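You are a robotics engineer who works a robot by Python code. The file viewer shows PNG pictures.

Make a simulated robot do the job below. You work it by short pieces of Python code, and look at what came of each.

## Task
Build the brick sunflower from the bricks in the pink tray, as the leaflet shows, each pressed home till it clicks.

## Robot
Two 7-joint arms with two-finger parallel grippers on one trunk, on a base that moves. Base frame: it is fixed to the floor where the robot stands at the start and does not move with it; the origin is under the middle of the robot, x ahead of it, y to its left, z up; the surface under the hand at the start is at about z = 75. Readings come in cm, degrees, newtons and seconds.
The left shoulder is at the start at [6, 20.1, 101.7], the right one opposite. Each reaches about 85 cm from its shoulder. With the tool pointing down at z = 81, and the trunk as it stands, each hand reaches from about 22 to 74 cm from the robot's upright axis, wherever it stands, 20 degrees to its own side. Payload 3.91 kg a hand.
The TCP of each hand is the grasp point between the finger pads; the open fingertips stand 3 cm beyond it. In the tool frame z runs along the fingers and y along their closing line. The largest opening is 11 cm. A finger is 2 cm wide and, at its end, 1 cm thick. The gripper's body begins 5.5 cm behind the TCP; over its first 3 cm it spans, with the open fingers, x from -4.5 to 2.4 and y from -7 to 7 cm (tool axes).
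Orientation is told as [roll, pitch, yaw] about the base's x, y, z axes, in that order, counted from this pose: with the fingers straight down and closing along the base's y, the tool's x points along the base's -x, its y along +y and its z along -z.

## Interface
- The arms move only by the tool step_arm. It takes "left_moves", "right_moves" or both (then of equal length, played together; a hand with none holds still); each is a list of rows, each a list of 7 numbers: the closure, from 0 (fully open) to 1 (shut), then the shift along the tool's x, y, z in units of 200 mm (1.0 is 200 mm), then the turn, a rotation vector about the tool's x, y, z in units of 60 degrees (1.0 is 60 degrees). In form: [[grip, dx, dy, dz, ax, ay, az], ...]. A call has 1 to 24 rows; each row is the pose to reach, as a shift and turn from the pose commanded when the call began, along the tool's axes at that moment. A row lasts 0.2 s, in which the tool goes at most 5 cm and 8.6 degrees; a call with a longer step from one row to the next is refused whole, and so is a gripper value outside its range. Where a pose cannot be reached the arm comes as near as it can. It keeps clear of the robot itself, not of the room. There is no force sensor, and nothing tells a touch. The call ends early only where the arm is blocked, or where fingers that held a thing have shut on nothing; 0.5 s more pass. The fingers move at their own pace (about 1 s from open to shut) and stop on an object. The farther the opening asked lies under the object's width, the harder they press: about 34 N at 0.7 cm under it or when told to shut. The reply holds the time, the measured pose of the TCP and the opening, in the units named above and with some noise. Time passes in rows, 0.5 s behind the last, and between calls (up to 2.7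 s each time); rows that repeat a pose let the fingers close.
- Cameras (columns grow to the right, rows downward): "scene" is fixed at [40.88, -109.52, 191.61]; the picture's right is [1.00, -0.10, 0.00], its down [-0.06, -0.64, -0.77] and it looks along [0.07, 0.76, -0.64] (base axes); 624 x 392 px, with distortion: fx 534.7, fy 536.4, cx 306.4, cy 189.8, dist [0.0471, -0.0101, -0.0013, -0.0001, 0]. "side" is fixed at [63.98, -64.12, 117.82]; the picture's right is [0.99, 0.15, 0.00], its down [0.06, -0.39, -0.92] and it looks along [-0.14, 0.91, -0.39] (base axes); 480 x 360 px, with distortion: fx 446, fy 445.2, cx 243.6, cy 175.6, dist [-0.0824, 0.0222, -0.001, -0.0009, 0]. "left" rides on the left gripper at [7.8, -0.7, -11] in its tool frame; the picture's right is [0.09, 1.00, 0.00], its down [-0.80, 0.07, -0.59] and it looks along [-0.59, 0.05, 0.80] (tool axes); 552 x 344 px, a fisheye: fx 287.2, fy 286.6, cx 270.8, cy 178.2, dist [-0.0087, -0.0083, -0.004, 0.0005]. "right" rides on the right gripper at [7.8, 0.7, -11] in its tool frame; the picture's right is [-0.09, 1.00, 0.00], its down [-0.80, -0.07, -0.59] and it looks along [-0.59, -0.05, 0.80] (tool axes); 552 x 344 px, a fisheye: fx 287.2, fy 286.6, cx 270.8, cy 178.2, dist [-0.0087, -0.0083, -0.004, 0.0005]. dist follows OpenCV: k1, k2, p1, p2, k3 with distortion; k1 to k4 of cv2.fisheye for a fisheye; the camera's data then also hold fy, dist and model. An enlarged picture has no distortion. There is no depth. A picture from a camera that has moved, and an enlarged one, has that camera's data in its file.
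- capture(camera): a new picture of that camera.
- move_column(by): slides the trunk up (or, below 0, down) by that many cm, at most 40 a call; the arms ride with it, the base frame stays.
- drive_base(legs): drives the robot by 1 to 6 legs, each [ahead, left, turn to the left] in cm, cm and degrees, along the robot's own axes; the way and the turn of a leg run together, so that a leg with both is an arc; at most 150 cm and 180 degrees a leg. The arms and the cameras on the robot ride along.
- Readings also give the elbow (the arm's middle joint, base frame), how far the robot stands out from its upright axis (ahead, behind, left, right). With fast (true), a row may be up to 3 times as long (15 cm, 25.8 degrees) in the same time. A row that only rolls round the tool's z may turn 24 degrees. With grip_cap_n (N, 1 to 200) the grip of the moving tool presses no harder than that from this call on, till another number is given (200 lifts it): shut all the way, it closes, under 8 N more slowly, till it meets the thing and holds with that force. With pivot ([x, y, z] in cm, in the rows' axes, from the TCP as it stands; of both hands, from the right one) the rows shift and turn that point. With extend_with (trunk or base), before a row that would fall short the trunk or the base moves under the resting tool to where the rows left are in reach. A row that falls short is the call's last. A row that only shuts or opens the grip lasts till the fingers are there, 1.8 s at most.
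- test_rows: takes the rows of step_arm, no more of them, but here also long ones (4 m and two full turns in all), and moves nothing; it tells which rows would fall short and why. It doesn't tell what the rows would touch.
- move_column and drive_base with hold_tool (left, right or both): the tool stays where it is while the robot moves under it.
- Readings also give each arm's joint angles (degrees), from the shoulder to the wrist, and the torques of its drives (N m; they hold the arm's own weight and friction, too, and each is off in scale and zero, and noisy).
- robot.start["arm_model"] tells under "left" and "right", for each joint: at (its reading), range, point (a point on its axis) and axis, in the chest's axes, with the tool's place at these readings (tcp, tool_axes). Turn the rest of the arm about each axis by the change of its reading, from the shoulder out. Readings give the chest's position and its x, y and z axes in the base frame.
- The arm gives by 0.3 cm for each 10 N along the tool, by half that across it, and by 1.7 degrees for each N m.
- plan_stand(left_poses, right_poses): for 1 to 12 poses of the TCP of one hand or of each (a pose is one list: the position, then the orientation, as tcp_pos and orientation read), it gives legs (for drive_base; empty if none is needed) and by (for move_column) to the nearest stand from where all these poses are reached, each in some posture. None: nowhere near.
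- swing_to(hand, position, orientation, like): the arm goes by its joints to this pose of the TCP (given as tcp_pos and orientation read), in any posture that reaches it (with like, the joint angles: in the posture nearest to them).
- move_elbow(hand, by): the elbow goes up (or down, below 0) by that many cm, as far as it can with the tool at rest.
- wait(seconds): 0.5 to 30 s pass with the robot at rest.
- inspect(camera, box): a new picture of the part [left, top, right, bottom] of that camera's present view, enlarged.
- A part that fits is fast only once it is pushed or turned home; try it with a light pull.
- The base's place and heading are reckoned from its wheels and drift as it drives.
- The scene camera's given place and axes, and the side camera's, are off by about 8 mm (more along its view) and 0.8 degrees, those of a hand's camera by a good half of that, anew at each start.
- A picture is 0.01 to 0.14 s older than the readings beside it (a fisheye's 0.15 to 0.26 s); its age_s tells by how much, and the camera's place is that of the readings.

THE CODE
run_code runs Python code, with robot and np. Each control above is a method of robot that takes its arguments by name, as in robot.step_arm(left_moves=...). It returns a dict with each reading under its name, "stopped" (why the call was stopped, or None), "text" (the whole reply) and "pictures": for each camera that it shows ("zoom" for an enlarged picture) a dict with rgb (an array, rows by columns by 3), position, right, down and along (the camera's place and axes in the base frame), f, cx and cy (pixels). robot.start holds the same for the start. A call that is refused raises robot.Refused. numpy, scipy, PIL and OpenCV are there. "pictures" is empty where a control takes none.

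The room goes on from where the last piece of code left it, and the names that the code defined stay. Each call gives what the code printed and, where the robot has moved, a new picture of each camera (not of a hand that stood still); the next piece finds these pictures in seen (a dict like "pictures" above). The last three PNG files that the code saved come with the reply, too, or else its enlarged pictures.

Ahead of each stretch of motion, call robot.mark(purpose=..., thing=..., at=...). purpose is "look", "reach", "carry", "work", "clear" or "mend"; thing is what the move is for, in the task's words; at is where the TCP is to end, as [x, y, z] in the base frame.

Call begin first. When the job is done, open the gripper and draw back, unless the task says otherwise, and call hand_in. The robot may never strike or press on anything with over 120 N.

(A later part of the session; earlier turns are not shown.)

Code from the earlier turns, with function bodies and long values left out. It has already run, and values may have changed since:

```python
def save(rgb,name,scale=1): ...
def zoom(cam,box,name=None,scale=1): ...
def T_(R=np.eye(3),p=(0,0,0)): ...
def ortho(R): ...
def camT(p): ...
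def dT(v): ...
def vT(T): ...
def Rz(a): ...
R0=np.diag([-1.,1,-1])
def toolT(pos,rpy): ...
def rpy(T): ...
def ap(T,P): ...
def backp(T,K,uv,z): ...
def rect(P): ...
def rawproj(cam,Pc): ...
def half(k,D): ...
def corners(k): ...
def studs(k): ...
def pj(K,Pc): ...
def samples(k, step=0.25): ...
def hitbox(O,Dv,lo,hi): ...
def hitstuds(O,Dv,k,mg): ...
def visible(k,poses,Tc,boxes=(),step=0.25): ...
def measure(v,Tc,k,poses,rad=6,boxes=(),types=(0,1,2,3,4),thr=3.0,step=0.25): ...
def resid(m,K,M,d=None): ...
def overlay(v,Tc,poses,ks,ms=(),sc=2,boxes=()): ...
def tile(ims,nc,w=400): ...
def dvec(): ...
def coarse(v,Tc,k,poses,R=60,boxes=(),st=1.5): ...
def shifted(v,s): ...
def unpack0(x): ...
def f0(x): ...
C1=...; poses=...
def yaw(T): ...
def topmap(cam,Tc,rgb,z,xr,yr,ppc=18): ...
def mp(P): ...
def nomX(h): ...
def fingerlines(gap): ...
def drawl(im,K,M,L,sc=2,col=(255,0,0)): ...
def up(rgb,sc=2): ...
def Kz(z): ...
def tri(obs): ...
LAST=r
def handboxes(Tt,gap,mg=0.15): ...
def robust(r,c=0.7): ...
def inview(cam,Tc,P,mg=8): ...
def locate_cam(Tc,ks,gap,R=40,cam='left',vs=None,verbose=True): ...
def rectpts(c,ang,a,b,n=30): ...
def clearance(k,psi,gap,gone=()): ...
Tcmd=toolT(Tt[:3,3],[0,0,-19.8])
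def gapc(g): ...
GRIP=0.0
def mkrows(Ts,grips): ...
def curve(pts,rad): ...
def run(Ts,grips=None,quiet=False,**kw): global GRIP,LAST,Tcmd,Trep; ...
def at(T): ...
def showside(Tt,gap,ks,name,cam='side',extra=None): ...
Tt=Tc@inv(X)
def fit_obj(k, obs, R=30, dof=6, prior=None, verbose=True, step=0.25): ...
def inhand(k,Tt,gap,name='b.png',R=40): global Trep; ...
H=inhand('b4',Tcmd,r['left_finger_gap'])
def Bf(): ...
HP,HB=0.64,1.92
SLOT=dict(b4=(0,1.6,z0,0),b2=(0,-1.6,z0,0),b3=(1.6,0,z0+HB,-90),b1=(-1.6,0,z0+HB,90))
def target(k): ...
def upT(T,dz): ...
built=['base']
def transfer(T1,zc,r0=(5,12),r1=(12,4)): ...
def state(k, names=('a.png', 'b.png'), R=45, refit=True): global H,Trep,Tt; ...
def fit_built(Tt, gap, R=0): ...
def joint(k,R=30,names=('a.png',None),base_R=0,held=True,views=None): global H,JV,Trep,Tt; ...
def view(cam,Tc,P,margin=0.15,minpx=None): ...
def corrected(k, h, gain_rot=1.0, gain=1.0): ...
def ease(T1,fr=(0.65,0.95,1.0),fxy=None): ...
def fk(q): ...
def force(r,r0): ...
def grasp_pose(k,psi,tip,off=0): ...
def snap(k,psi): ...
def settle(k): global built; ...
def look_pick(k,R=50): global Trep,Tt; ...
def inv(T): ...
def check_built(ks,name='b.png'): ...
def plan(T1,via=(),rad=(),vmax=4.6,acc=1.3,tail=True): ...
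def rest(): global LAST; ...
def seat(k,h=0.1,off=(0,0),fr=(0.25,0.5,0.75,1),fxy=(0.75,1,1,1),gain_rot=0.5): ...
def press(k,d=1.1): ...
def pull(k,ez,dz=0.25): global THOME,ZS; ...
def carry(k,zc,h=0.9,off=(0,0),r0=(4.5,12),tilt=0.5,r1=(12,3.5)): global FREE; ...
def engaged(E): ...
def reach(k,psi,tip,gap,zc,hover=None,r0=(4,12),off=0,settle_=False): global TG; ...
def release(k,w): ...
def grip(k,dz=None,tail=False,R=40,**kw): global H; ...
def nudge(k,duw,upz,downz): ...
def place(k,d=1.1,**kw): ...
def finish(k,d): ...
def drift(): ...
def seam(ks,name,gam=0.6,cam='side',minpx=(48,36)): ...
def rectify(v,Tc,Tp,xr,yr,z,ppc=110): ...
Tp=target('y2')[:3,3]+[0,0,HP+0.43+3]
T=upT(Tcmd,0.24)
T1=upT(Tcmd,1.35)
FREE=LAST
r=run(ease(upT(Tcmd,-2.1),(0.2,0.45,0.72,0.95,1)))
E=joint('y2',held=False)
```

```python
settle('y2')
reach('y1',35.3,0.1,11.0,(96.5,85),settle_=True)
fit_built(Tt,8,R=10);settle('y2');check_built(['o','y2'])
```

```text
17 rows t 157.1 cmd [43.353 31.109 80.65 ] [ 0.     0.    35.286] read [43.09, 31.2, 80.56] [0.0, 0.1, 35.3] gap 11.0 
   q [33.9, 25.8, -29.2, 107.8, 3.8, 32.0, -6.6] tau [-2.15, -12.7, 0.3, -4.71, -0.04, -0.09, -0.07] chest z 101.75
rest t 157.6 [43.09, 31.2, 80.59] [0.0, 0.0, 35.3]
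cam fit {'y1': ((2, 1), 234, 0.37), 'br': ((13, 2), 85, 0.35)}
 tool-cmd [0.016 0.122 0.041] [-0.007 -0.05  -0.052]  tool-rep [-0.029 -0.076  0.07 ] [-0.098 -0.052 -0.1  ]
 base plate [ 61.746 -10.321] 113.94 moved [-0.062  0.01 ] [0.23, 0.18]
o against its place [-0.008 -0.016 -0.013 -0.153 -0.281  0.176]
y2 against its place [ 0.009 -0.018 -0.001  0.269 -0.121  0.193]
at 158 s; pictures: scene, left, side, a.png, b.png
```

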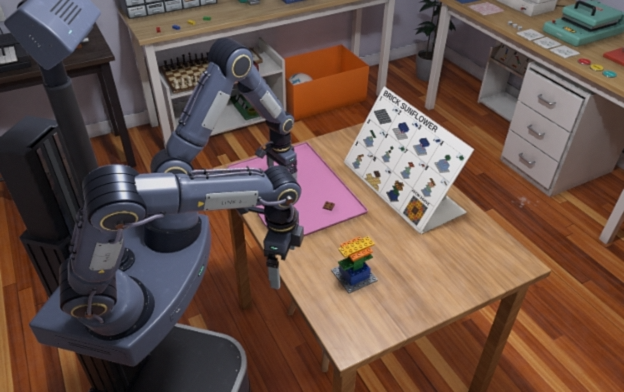

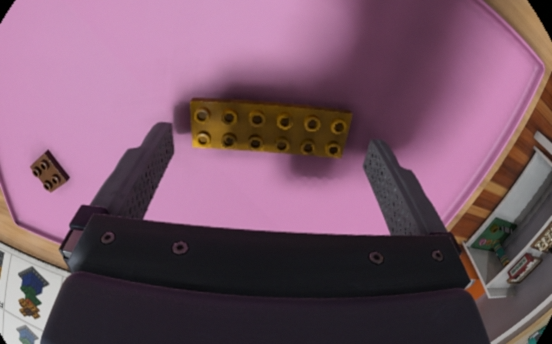

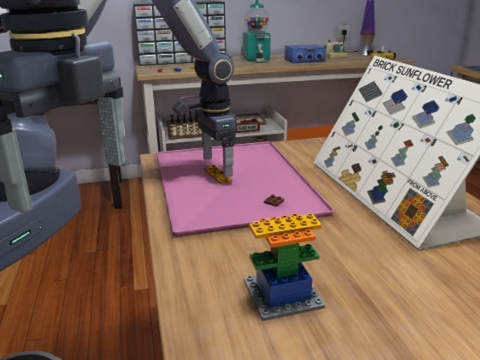

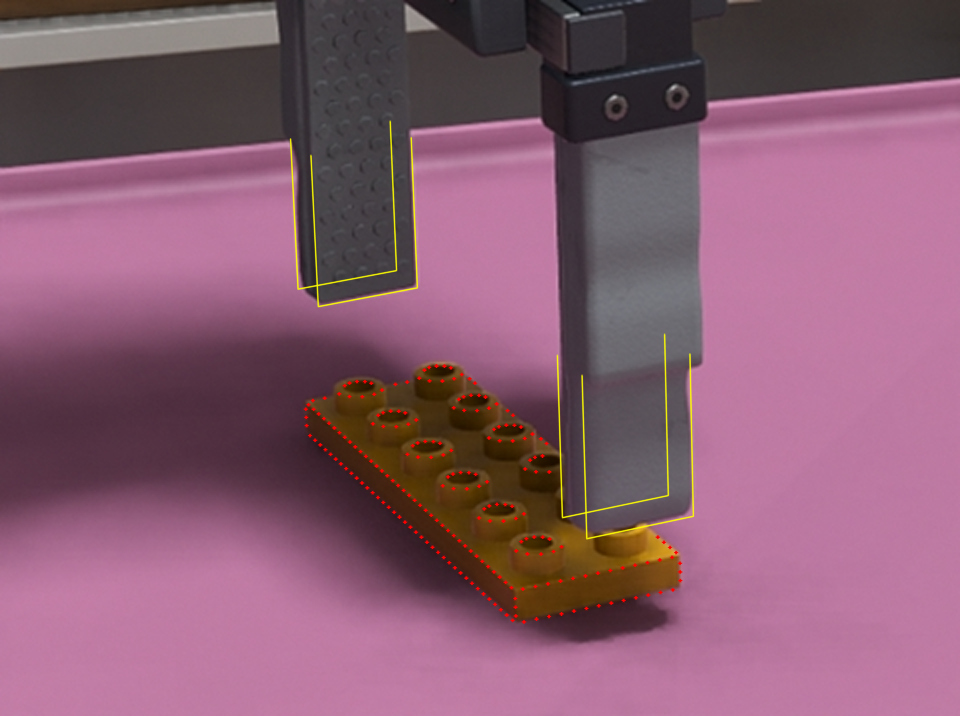

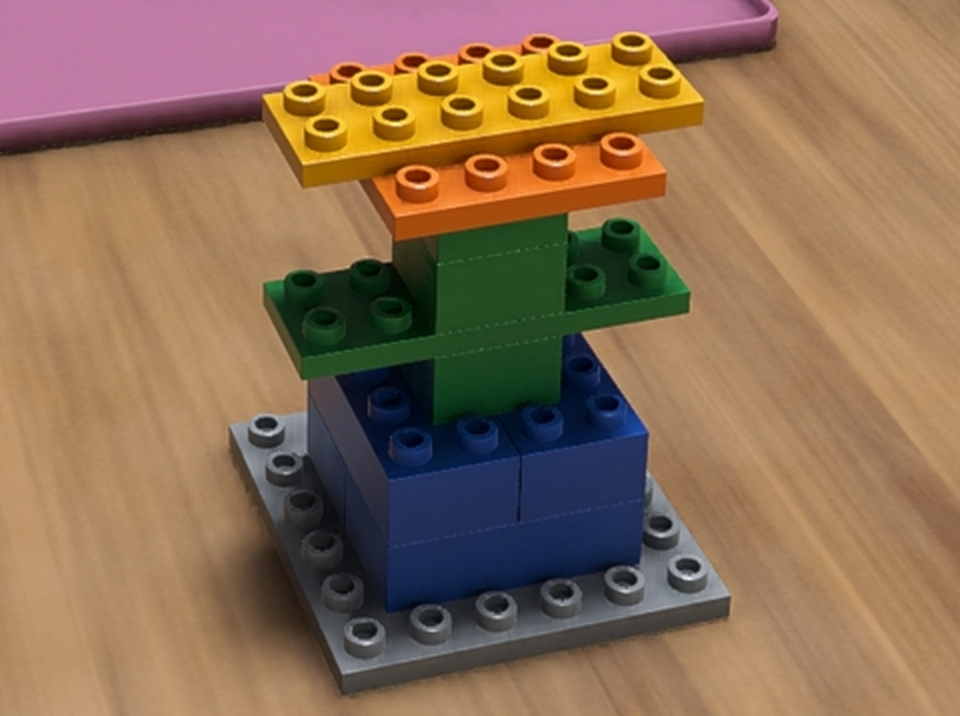

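```python
for j in('y1','br'): SLOT[j]=(0.0,-0.03)+SLOT[j][2:]
grip('y1',dz=0.06,tail=True)
assert 9.3<LAST['left_finger_gap']<9.65
Hh=T_(R0)@H;assert Hh[2,3]>-3.3
E=carry('y1',(86,95.8),h=0.75,off=(0.06,-0.06),tilt=0.5)
```

```text
5 rows t 159.6 cmd [43.337 30.987 78.618] [ 0.     0.    35.286] read [43.02, 31.02, 78.5] [0.1, 0.4, 35.2] gap 9.47 
   q [35.7, 28.8, -27.7, 107.6, 5.2, 29.4, -7.7] tau [-2.26, -12.69, 0.13, -4.3, -0.08, -0.07, -0.05] chest z 101.75
 fit y1 [(0, 3)] [(325, 0.4)]
 in hand (x ahead, z up): [ 0.088  0.014 -3.093] [-89.8     0.262  -0.625] rep [43.076 30.961 78.373] [ 0.026  0.35  35.273]
goal [ 61.695 -10.383  90.421] [-0.131  0.312 23.737]
17 rows t 163.3 cmd [ 61.774 -10.413  91.171] [-0.131  0.312 23.737] read [61.59, -10.42, 90.97] [-0.5, 0.4, 23.8] gap 9.47 
   q [-16.4, 46.9, -22.5, 72.6, -3.8, 62.9, 45.9] tau [-4.82, -15.52, 0.73, -6.92, -0.06, -0.12, -0.09] chest z 101.69
rest t 163.8 [61.59, -10.4, 90.99] [-0.5, 0.4, 23.8]
 fits [('le', 'y1', 214, 0.4), ('le', 'base', 59, 0.37), ('le', 'y2', 133, 0.44), ('si', 'y1', 156, 0.38), ('si', 'y2', 119, 0.5), ('si', 'base', 294, 0.33), ('sc', 'y1', 180, 0.3), ('sc', 'base', 274, 0.27), ('sc', 'y2', 111, 0.36)]
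 OFFSET (U,W,up | rot) [ 0.017  0.058  0.788 -0.414  0.452 -0.199] 
 in hand [ 0.073  0.016 -3.057] [-89.949  -0.055   0.15 ]  base [ 61.747 -10.326  75.175] 113.96
 tool-cmd [-0.076  0.1    0.001] [-0.23  -0.012 -0.028]  tool-read [-0.101  0.13  -0.083] [ 0.011 -0.077 -0.112]
at 164 s; pictures: scene, left, side, a.png, b.png
```

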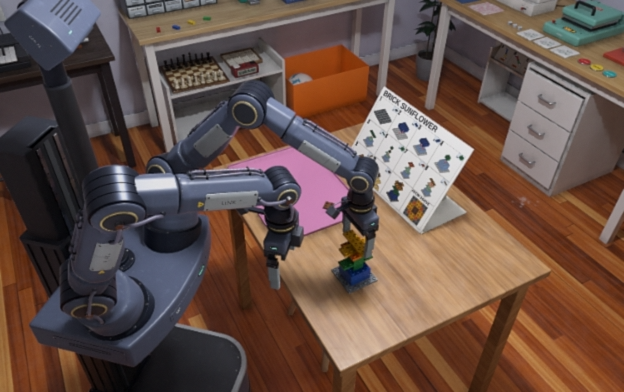

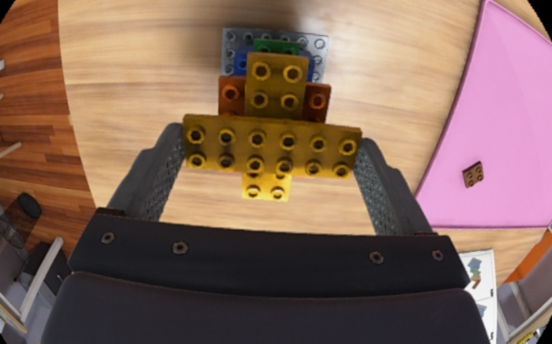

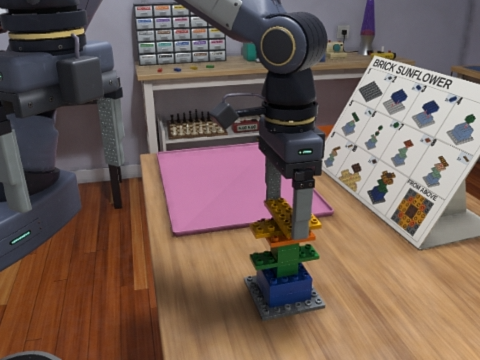

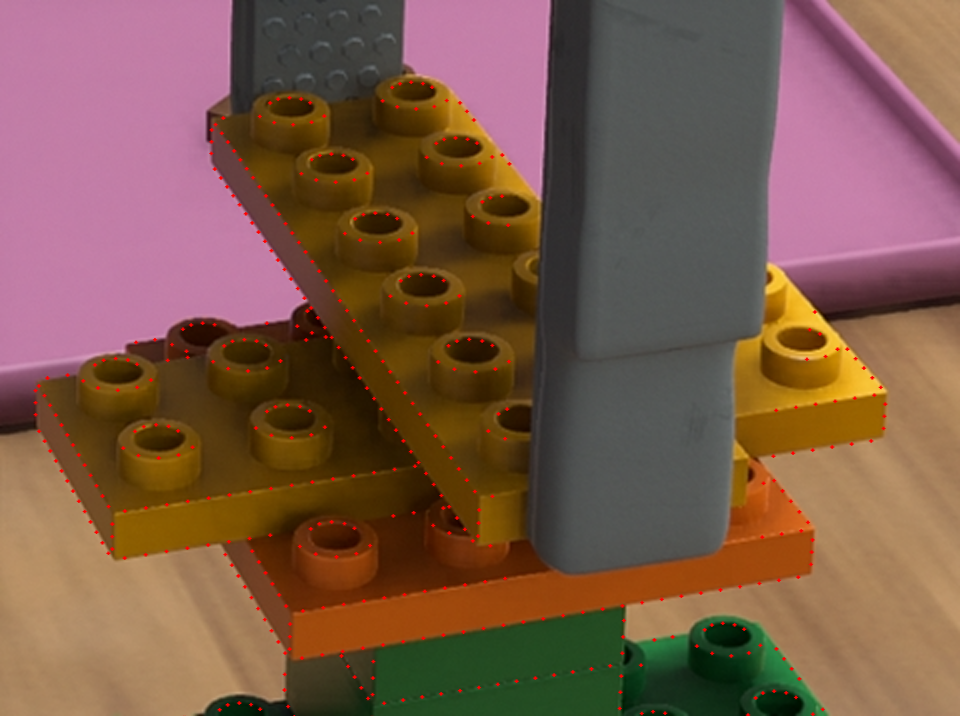

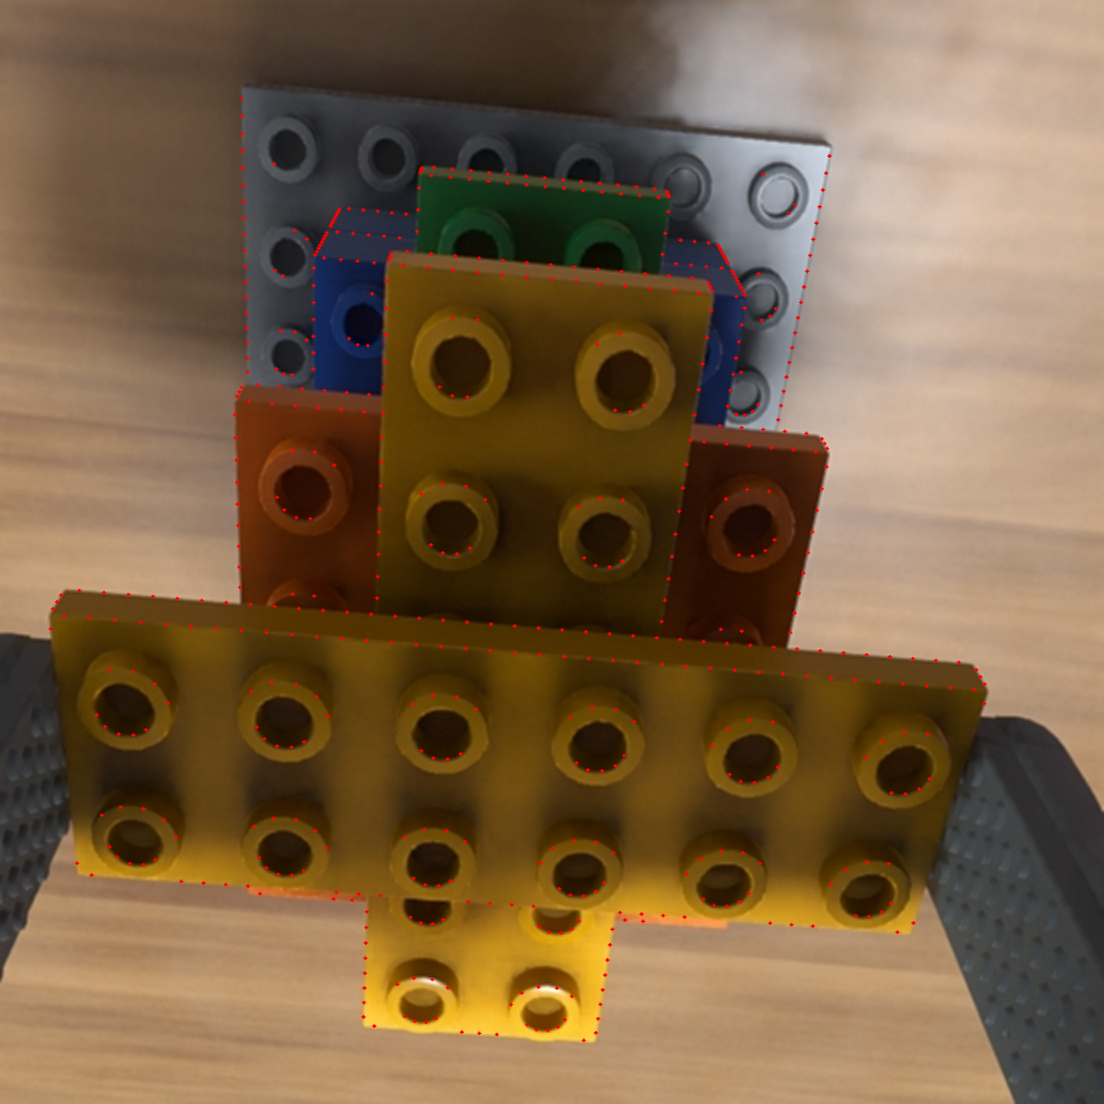

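```python
ok=place('y1',d=1.05,h=0.12,off=(0.01,0.01),gain_rot=0.5,fr=(0.25,0.52,0.76,1));print(ok)
```

```text
4 rows t 164.8 cmd [ 61.781 -10.474  90.503] [ 0.077  0.087 23.837] read [61.69, -10.34, 90.67] [0.2, 0.1, 23.8] gap 9.47 
   q [-16.6, 47.6, -22.6, 72.6, -4.0, 62.6, 46.3] tau [-4.49, -14.04, 0.85, -6.51, 0.06, -0.12, -0.13] chest z 101.7
rest t 165.3 [61.69, -10.34, 90.66] [0.2, 0.1, 23.8]
force [-0.151 -0.308 -3.283]
 fits [('le', 'y1', 215, 0.37), ('le', 'base', 84, 0.48), ('le', 'y2', 143, 0.3), ('si', 'y1', 163, 0.29), ('si', 'y2', 112, 0.5), ('si', 'base', 291, 0.33), ('sc', 'y1', 180, 0.19), ('sc', 'base', 271, 0.25), ('sc', 'y2', 105, 0.37)]
 OFFSET (U,W,up | rot) [ 0.012  0.011  0.312 -0.02  -0.084 -0.026] 
 in hand [ 0.072  0.014 -3.057] [-89.988  -0.098  -0.147]  base [ 61.749 -10.392  75.175] 113.79
 tool-cmd [-0.07   0.026  0.193] [ 0.002 -0.024 -0.082]  tool-read [-0.128 -0.076 -0.125] [-0.107 -0.065 -0.083]
4 rows t 166.4 cmd [ 61.781 -10.474  89.453] [ 0.077  0.087 23.837] read [61.47, -10.46, 90.14] [0.0, -0.1, 23.9] gap 9.47 
   q [-16.4, 47.9, -22.6, 72.8, -4.0, 61.8, 46.3] tau [-1.79, -6.06, 0.46, -1.46, -0.01, -0.17, -0.1] chest z 101.74
force [  0.611  -0.308 -21.427]
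 fits [('le', 'y1', 213, 0.42), ('le', 'base', 139, 0.47), ('le', 'y2', 147, 0.3), ('si', 'y1', 165, 0.31), ('si', 'y2', 97, 0.57), ('si', 'base', 289, 0.36), ('sc', 'y1', 175, 0.23), ('sc', 'base', 269, 0.24), ('sc', 'y2', 103, 0.35)]
 OFFSET (U,W,up | rot) [ 0.012  0.013 -0.031 -0.217 -0.339 -0.016] 
 in hand [ 0.073  0.013 -3.059] [-90.002  -0.143  -0.177]  base [ 61.748 -10.392  75.175] 113.79
 tool-cmd [-0.087  0.031  0.901] [-0.152 -0.249 -0.059]  tool-read [-0.05   0.01  -0.001] [-0.043 -0.074 -0.115]
rest t 167.9 [61.65, -10.47, 90.37] [0.2, 0.2, 23.7]
force [0.141 0.069 0.731]
 fits [('le', 'y1', 213, 0.41), ('le', 'base', 110, 0.57), ('le', 'y2', 149, 0.39), ('si', 'y1', 164, 0.38), ('si', 'y2', 98, 0.81), ('si', 'base', 297, 0.49), ('sc', 'y1', 183, 0.29), ('sc', 'base', 274, 0.38), ('sc', 'y2', 104, 0.66)]
 OFFSET (U,W,up | rot) [ 0.025  0.006 -0.02   0.073  0.05   0.123] 
 in hand [ 0.085  0.012 -3.063] [-89.888   0.05    0.094]  base [ 61.72  -10.368  75.395] 113.63
 tool-cmd [-0.103  0.047  0.005] [-0.054 -0.131 -0.194]  tool-read [-0.113  0.031  0.005] [-0.194 -0.23  -0.129]
 base plate lifted by 0.219
True
at 168 s; pictures: scene, left, side, b.png, a.png
```

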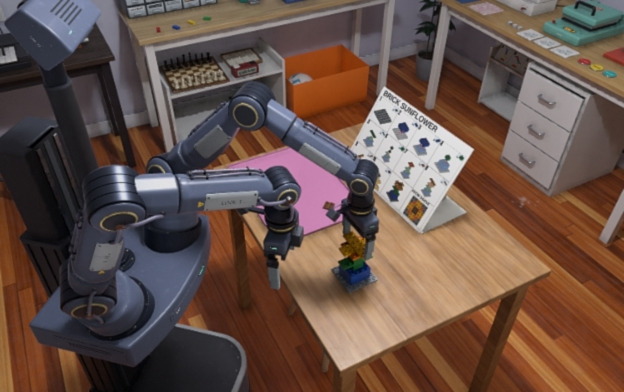

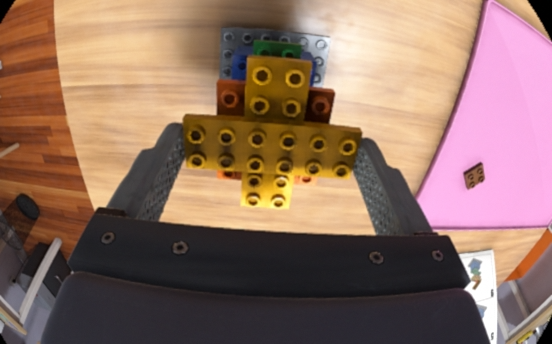

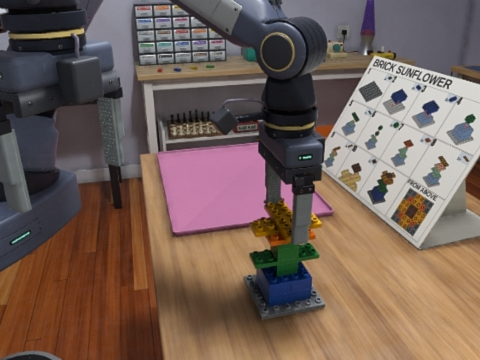

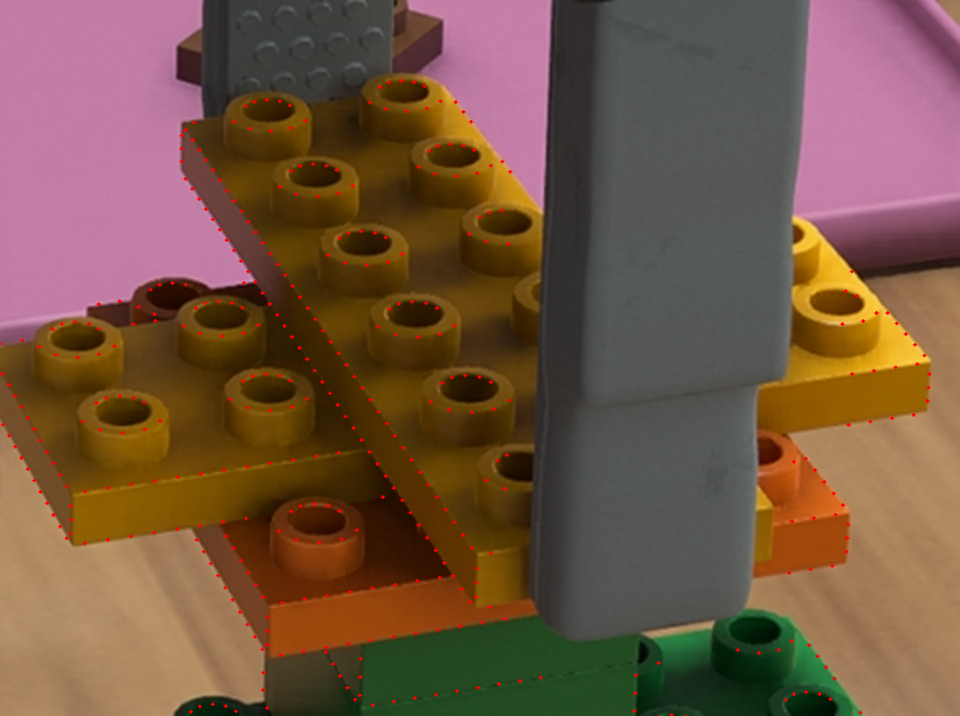

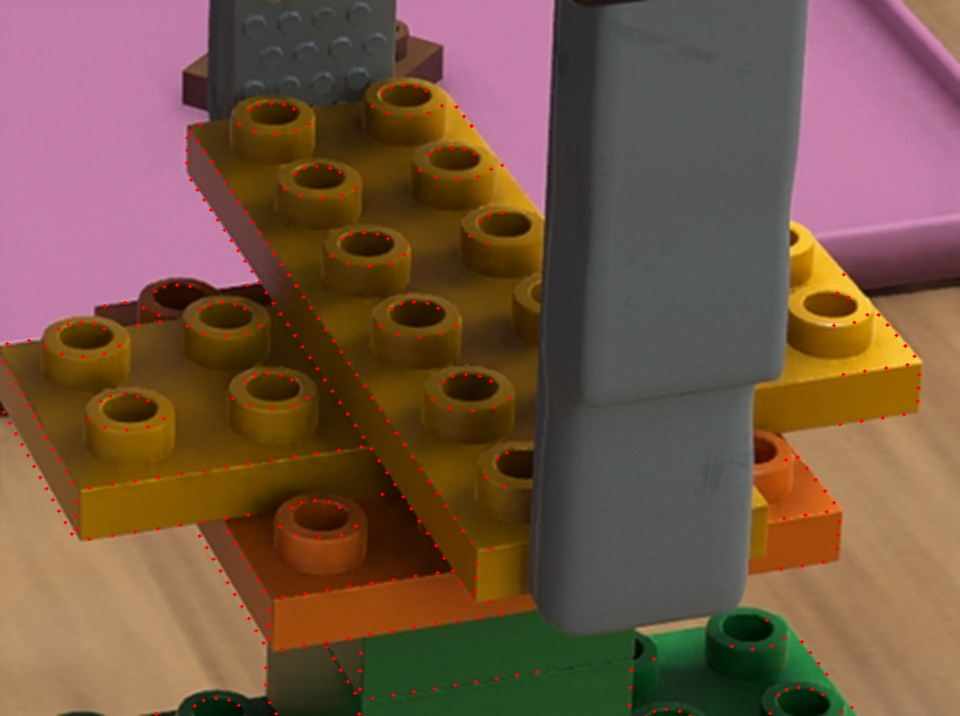

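```python
release('y1',11.0)
reach('br',64.4,0.14,4.7,(96.5,86),settle_=True,r0=(4,10))
fit_built(Tt,8,R=10);settle('y1');check_built(['y2','y1'])
```

```text
13 rows t 171.7 cmd [57.895 18.864 80.65 ] [ 0.     0.    64.436] read [57.65, 19.06, 80.66] [0.3, 0.0, 64.6] gap 4.7 
   q [11.7, 40.6, -31.9, 89.8, 5.5, 42.5, 45.8] tau [-4.23, -14.05, -0.04, -5.07, 0.04, -0.11, -0.01] chest z 101.7
rest t 172.2 [57.65, 19.03, 80.64] [0.3, 0.0, 64.6]
cam fit {'br': ((1, -6), 93, 0.29)}
 tool-cmd [-0.048  0.085  0.216] [0.424 0.126 0.263]  tool-rep [ 0.016 -0.01   0.098] [ 0.161 -0.067  0.015]
 base plate [ 61.704 -10.389] 113.69 moved [-0.016 -0.02 ] [0.27, 0.23]
y2 against its place [ 0.01  -0.01  -0.002  0.272 -0.099  0.217]
y1 against its place [ 0.005  0.005 -0.006  0.224  0.001  0.06 ]
at 172 s; pictures: scene, left, side, a.png, b.png
```

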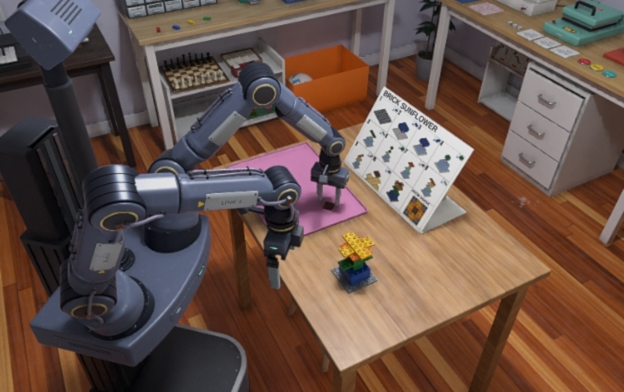

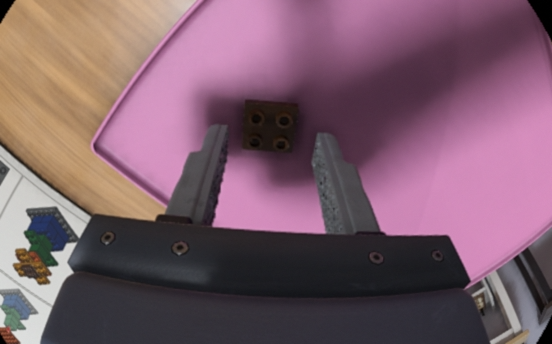

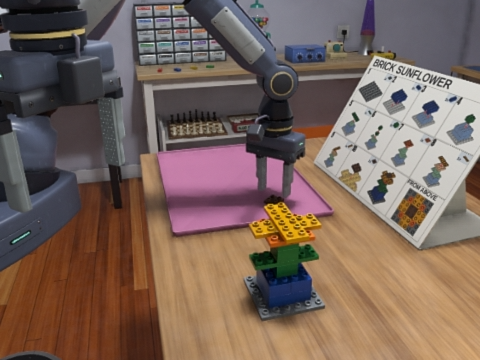

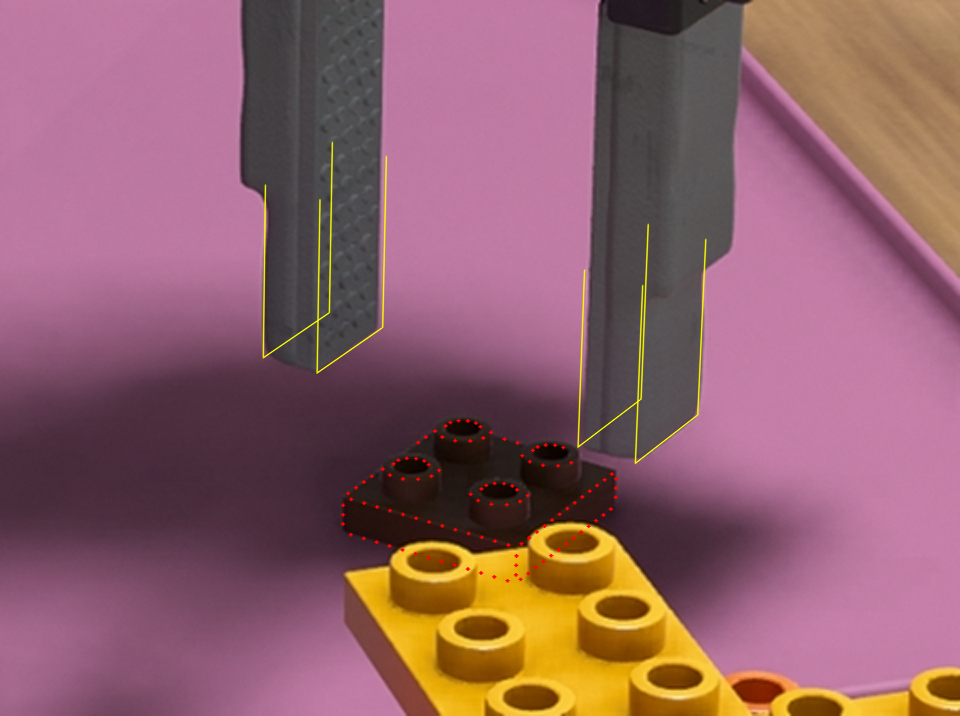

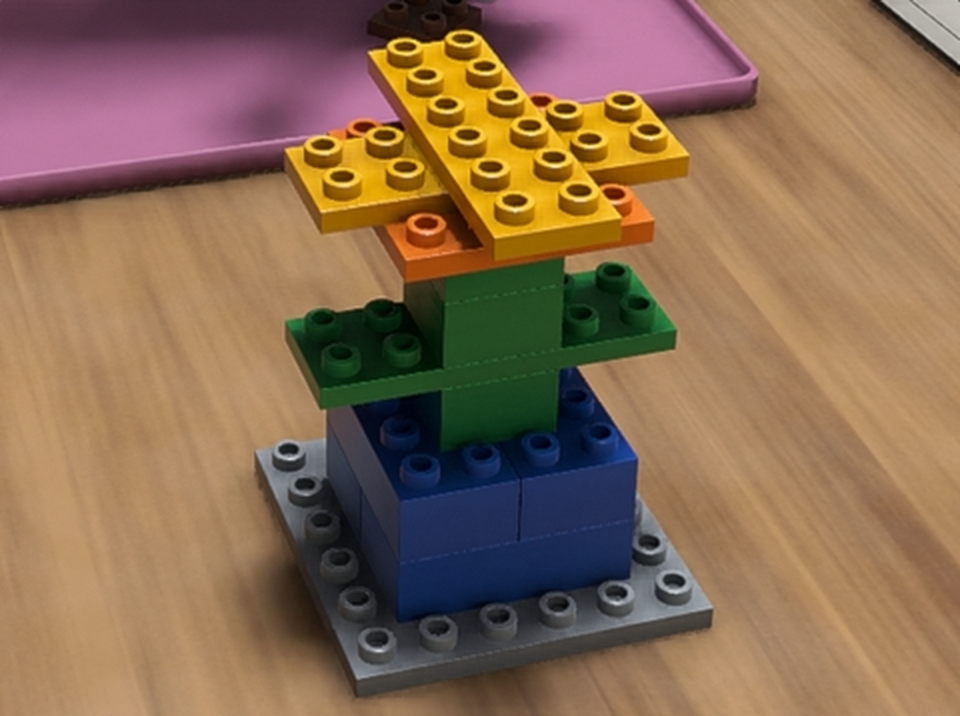

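```python
SLOT['br']=(0.005,-0.03,SLOT['br'][2]-0.01,90);PSI=113.7
grip('br',dz=0.14,tail=True)
assert 2.9<LAST['left_finger_gap']<3.25
Hh=T_(R0)@H;assert Hh[2,3]>-3.35
E=carry('br',(90,97),h=0.75,off=(0.0,-0.03),tilt=0.3,r0=(7,10))
```

```text
5 rows t 174.3 cmd [57.944 18.779 78.578] [ 0.     0.    64.436] read [57.7, 18.89, 78.43] [-0.1, 0.1, 64.6] gap 3.07 
   q [13.3, 43.1, -30.7, 89.7, 6.6, 39.6, 45.1] tau [-3.61, -15.19, 0.16, -5.53, -0.02, 0.02, -0.11] chest z 101.7
 fit br [(3, 3)] [(83, 0.34)]
 in hand (x ahead, z up): [-0.086  0.005 -2.973] [ 0.009 -0.31   1.873] rep [57.721 18.974 78.364] [-0.099  0.037 64.648]
goal [ 61.707 -10.358  90.932] [  0.093  -0.562 113.675]
14 rows t 177.6 cmd [ 61.719 -10.386  91.682] [  0.093  -0.562 113.675] read [61.34, -10.36, 91.5] [0.4, -0.8, 113.7] gap 3.07 
   q [-27.1, 52.0, -43.0, 71.7, 13.3, 65.5, 125.3] tau [-4.86, -15.06, -0.55, -7.27, -0.1, -0.05, -0.11] chest z 101.75
rest t 178.1 [61.35, -10.35, 91.52] [0.4, -0.8, 113.7]
 fits [('le', 'br', 65, 0.92), ('le', 'base', 55, 0.46), ('le', 'y1', 132, 0.3), ('si', 'br', 64, 0.53), ('si', 'y1', 132, 0.45), ('si', 'base', 291, 0.38), ('sc', 'br', 65, 0.36), ('sc', 'base', 273, 0.25), ('sc', 'y1', 125, 0.33)]
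 OFFSET (U,W,up | rot) [0.025 0.155 0.74  0.231 0.424 0.126] 
 in hand [-0.013  0.005 -3.075] [0.282 0.15  0.626]  base [ 61.708 -10.39   75.174] 113.74
 tool-cmd [-0.002  0.1    0.089] [ 0.182 -0.294 -0.098]  tool-read [0.065 0.096 0.025] [-0.126 -0.099 -0.102]
at 178 s; pictures: scene, left, side, a.png, b.png
```

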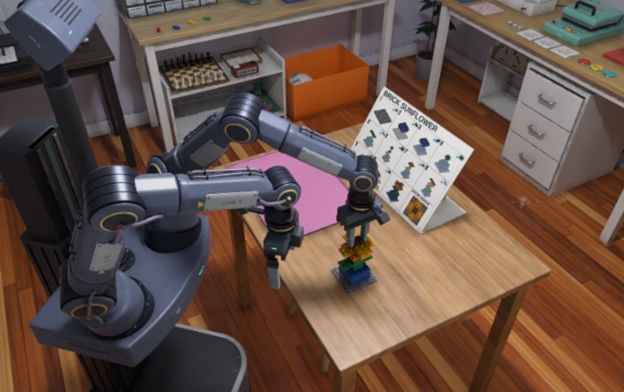

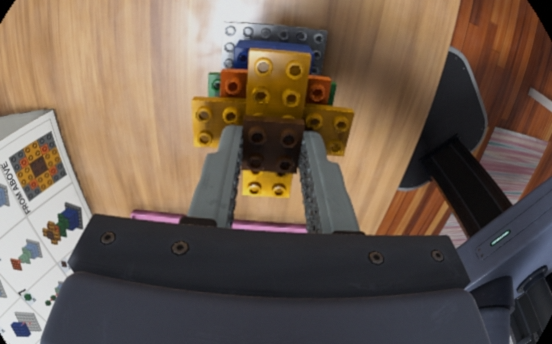

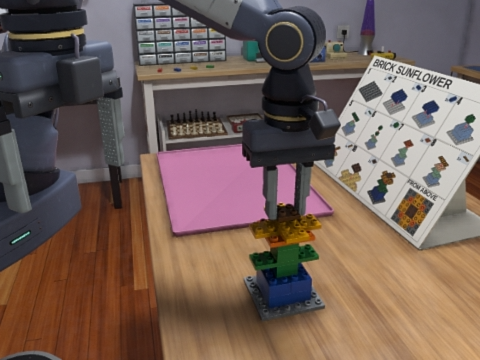

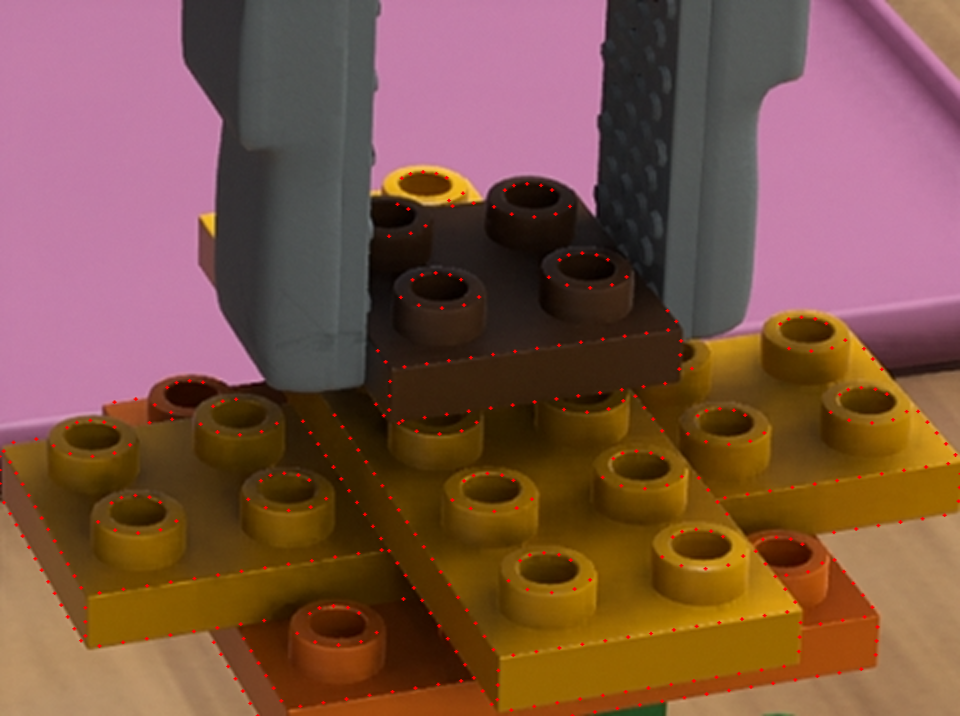

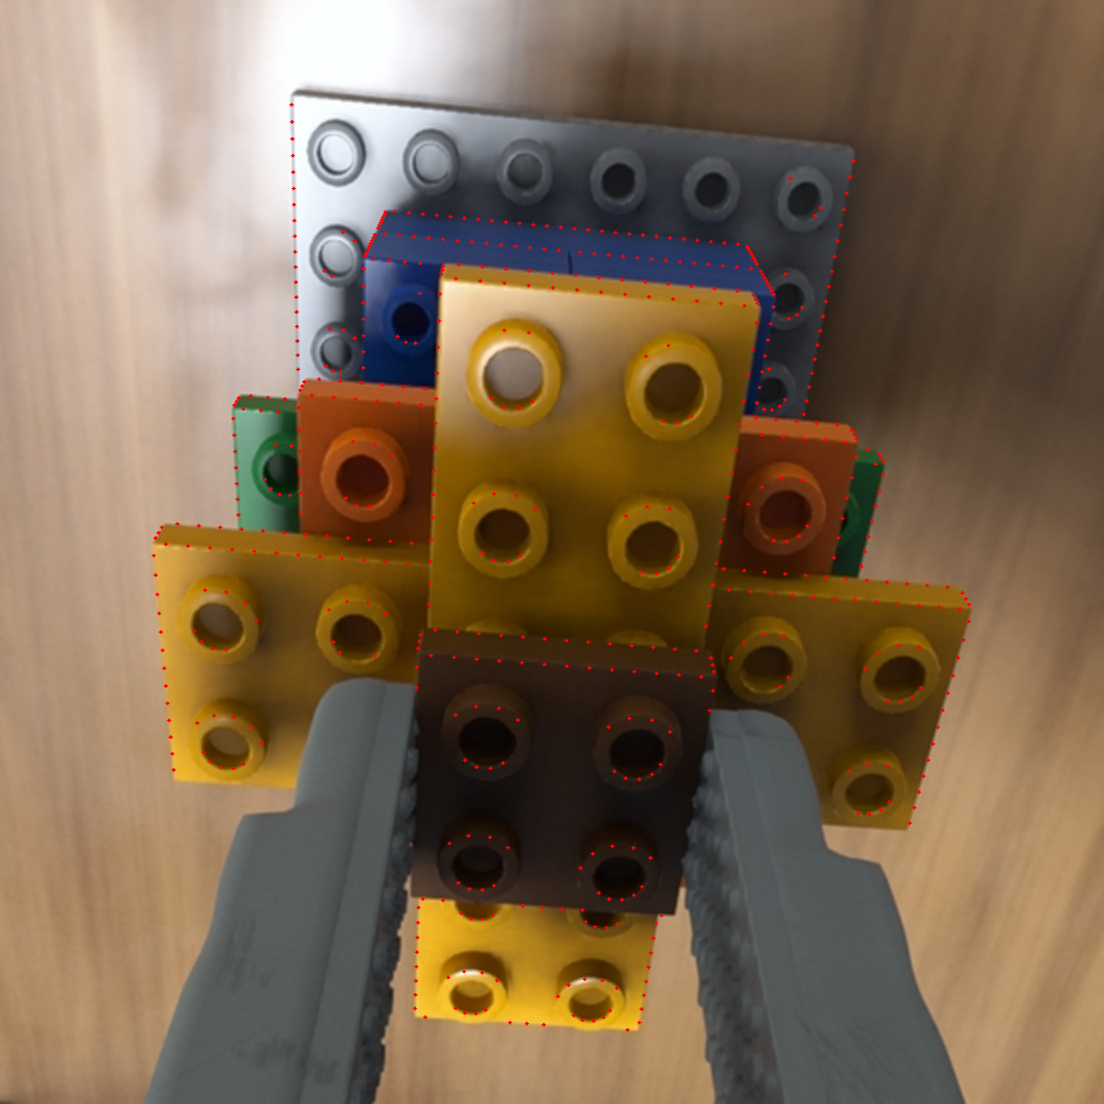

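```python
ok=place('br',d=1.15,h=0.12,off=(0.0,0.0),gain_rot=0.3,fr=(0.1,0.35,0.68,1),fxy=(0.9,1,1,1));print(ok)
```

```text
4 rows t 178.9 cmd [ 61.751 -10.537  91.062] [ -0.034  -0.493 113.638] read [61.55, -10.54, 91.19] [-0.1, -0.5, 113.5] gap 3.07 
   q [-27.2, 52.3, -42.9, 72.1, 13.4, 64.4, 125.4] tau [-4.46, -13.23, -0.2, -5.91, 0.15, -0.23, -0.09] chest z 101.76
rest t 179.4 [61.56, -10.54, 91.18] [-0.1, -0.5, 113.5]
force [ 0.659 -0.579 -4.369]
 fits [('le', 'br', 61, 1.17), ('le', 'base', 92, 0.4), ('le', 'y1', 141, 0.3), ('si', 'br', 66, 0.44), ('si', 'y1', 120, 0.54), ('si', 'base', 296, 0.34), ('sc', 'br', 64, 0.31), ('sc', 'base', 267, 0.23), ('sc', 'y1', 112, 0.33)]
 OFFSET (U,W,up | rot) [ 0.004  0.037  0.291 -0.21   0.019  0.258] 
 in hand [-0.003 -0.004 -3.104] [0.348 0.198 0.759]  base [ 61.746 -10.444  75.174] 113.63
 tool-cmd [-0.001  0.073  0.289] [-0.145 -0.056 -0.1  ]  tool-read [-0.01   0.047 -0.045] [-0.077  0.005 -0.049]
4 rows t 180.4 cmd [ 61.751 -10.537  89.912] [ -0.034  -0.493 113.638] read [61.49, -10.48, 90.71] [-0.1, -0.4, 113.5] gap 3.07 
   q [-26.7, 52.8, -42.6, 71.9, 13.7, 64.0, 125.2] tau [-1.48, -4.41, 1.0, -1.48, 0.36, -1.03, 0.01] chest z 101.72
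force [  4.124  -0.819 -25.986]
 fits [('le', 'br', 72, 0.58), ('le', 'base', 77, 0.46), ('le', 'y1', 147, 0.31), ('si', 'br', 53, 0.56), ('si', 'y1', 120, 0.93), ('si', 'base', 292, 0.31), ('sc', 'br', 59, 0.49), ('sc', 'base', 269, 0.25), ('sc', 'y1', 110, 0.62)]
 OFFSET (U,W,up | rot) [-0.013  0.008 -0.009  0.209  0.217  0.5  ] 
 in hand [-0.03   0.015 -3.074] [0.595 0.392 0.083]  base [ 61.747 -10.451  75.174] 113.61
 tool-cmd [-0.003  0.078  1.11 ] [-0.14   0.202 -0.118]  tool-read [-0.015  0.048  0.14 ] [-0.076  0.141 -0.037]
rest t 181.9 [61.46, -10.59, 91.12] [0.0, -0.6, 113.5]
force [ 0.158 -0.113  0.845]
 fits [('le', 'br', 74, 0.54), ('le', 'base', 88, 0.51), ('le', 'y1', 145, 0.38), ('si', 'br', 53, 0.46), ('si', 'y1', 116, 0.86), ('si', 'base', 297, 0.52), ('sc', 'br', 60, 0.7), ('sc', 'base', 266, 0.27), ('sc', 'y1', 109, 0.65)]
 OFFSET (U,W,up | rot) [-0.011 -0.022  0.04   0.273  0.107  0.193] 
 in hand [-0.056  0.011 -3.033] [0.279 0.196 0.072]  base [ 61.7   -10.376  75.363] 113.63
 tool-cmd [-0.045  0.149 -0.034] [-0.054  0.148 -0.097]  tool-read [-0.053  0.167 -0.122] [-0.111  0.276 -0.052]
 base plate lifted by 0.187
True
at 182 s; pictures: scene, left, side, b.png, a.png
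```

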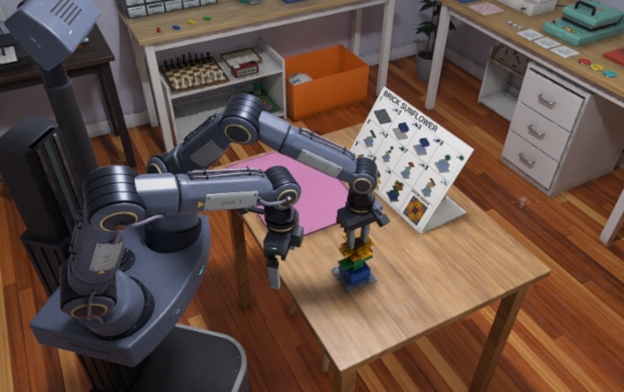

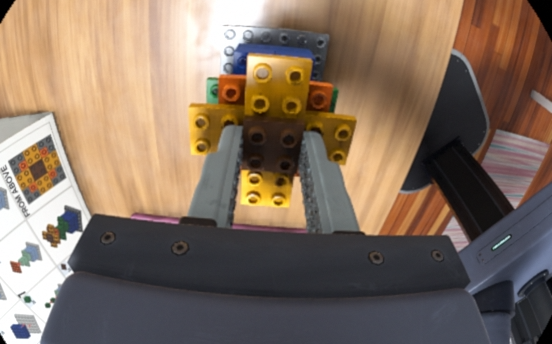

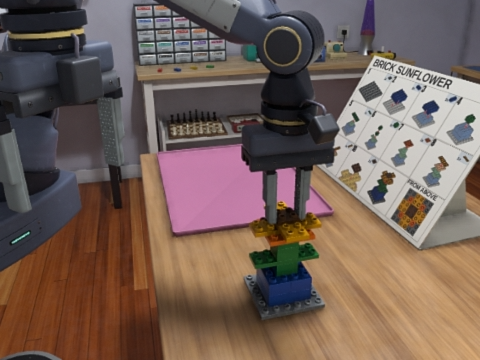

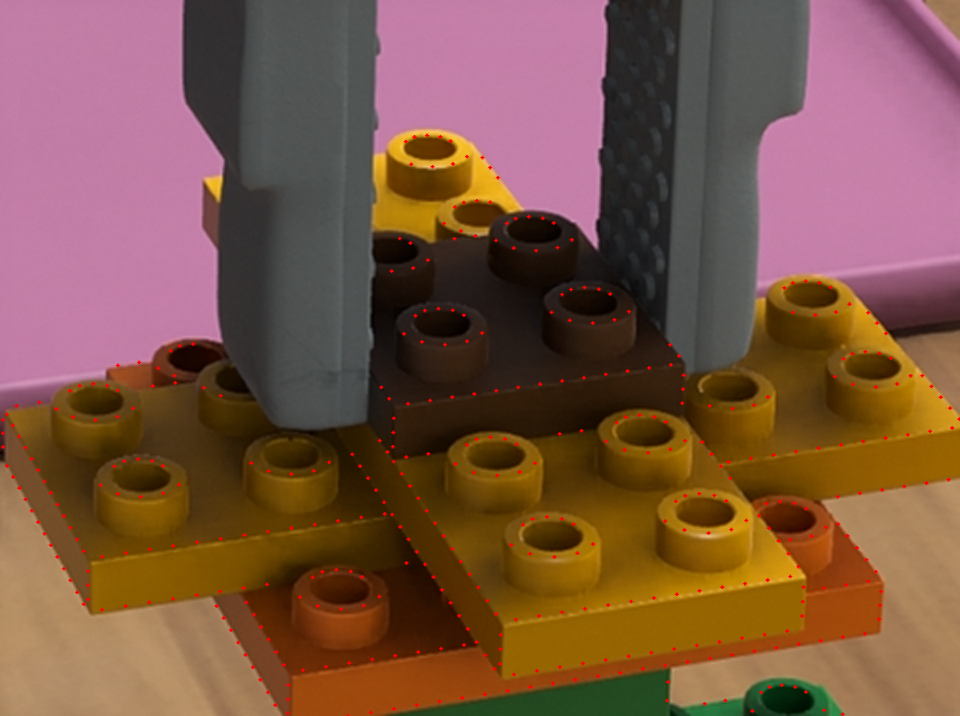

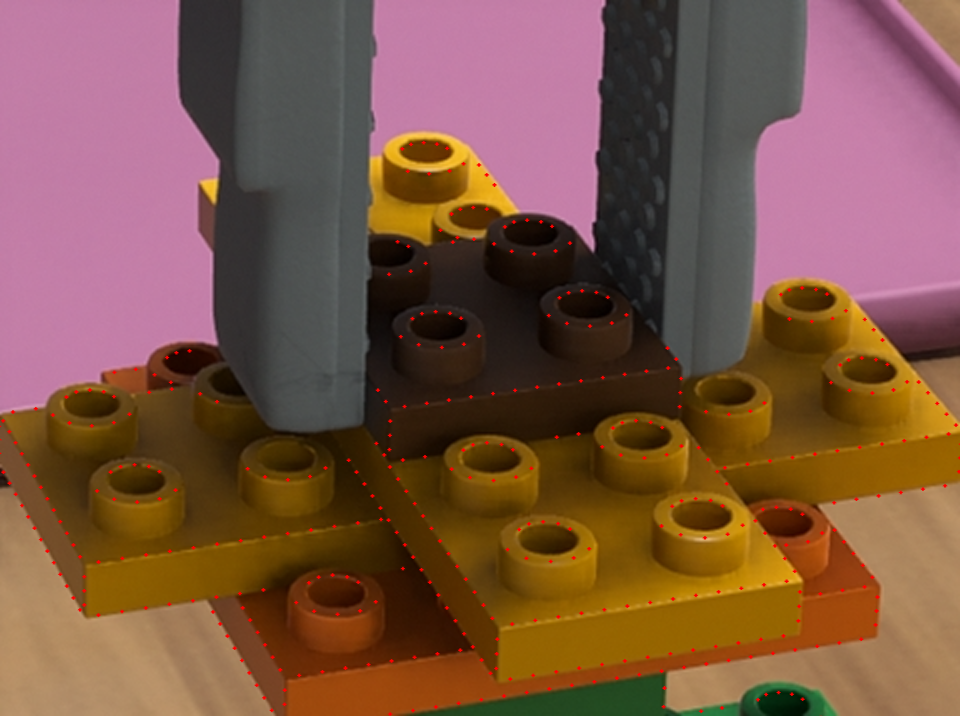

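```python
release('br',4.8)
T1=Tcmd.copy();T1[:3,3]=[55,-1,103]
robot.mark(purpose='clear',thing='finished brick sunflower',at=at(T1))
Ts=plan(T1,via=[[*Tcmd[:2,3],98]],rad=[(4,6)]);n=len(Ts)
t=robot.test_rows(left_moves=mkrows(Ts,[0]*n))['text'];assert t.startswith('every row'),t
run(Ts,list(GRIP*(1-np.clip((np.arange(n)-1)/4,0,1))))
Tt=Tcmd.copy()
fit_built(Tt,11,R=10);settle('br');check_built(built[1:],'a.png')
v=view('scene',C1['scene'],np.concatenate([ap(poses[j],corners(j)) for j in built]),margin=0.05);save(v['rgb'],'b.png',2)
zoom('right',[375,80,480,200],'c.png',2);
```

```text
9 rows t 185.1 cmd [ 55.  -1. 103.] [ -0.034  -0.493 113.638] read [54.86, -0.64, 102.9] [-0.1, -0.4, 113.5] gap 10.99 
   q [-37.6, 28.4, -51.9, 85.6, 2.0, 72.3, 122.9] tau [-3.17, -7.84, 0.22, -7.83, 0.01, 0.03, -0.13] chest z 101.7
 base plate [ 61.673 -10.455] 113.61 moved [-0.027 -0.08 ] [0.27, 0.21]
b4 against its place [-0.056 -0.15  -0.1   -9.769  2.559 -1.86 ]
b2 against its place [ 0.009  0.02   0.005 -0.202  0.186  0.04 ]
b3 against its place [ 0.028  0.057 -0.063  0.775 -1.312 -1.02 ]
b1 against its place [-0.021 -0.056 -0.091 -0.239  1.628 -0.52 ]
g1 against its place [ 0.018 -0.006 -0.    -0.27   0.235 -0.232]
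gp against its place [ 0.003 -0.013  0.007 -0.104  0.107  0.091]
g2 against its place [-0.046  0.     0.022  0.038 -0.106 -0.016]
g3 against its place [ 0.493 -0.264 -0.3   -2.906 -1.836 -0.971]
o against its place [-0.029 -0.011  0.008 -0.084 -0.356  0.204]
y2 against its place [ 0.017 -0.034  0.003  0.498 -0.061  0.206]
y1 against its place [ 0.027  0.009 -0.002  0.129  0.205  0.083]
br against its place [-0.021 -0.014 -0.003  0.081 -0.532  0.188]
at 185 s; pictures: scene, left, side, a.png, b.png, c.png
```

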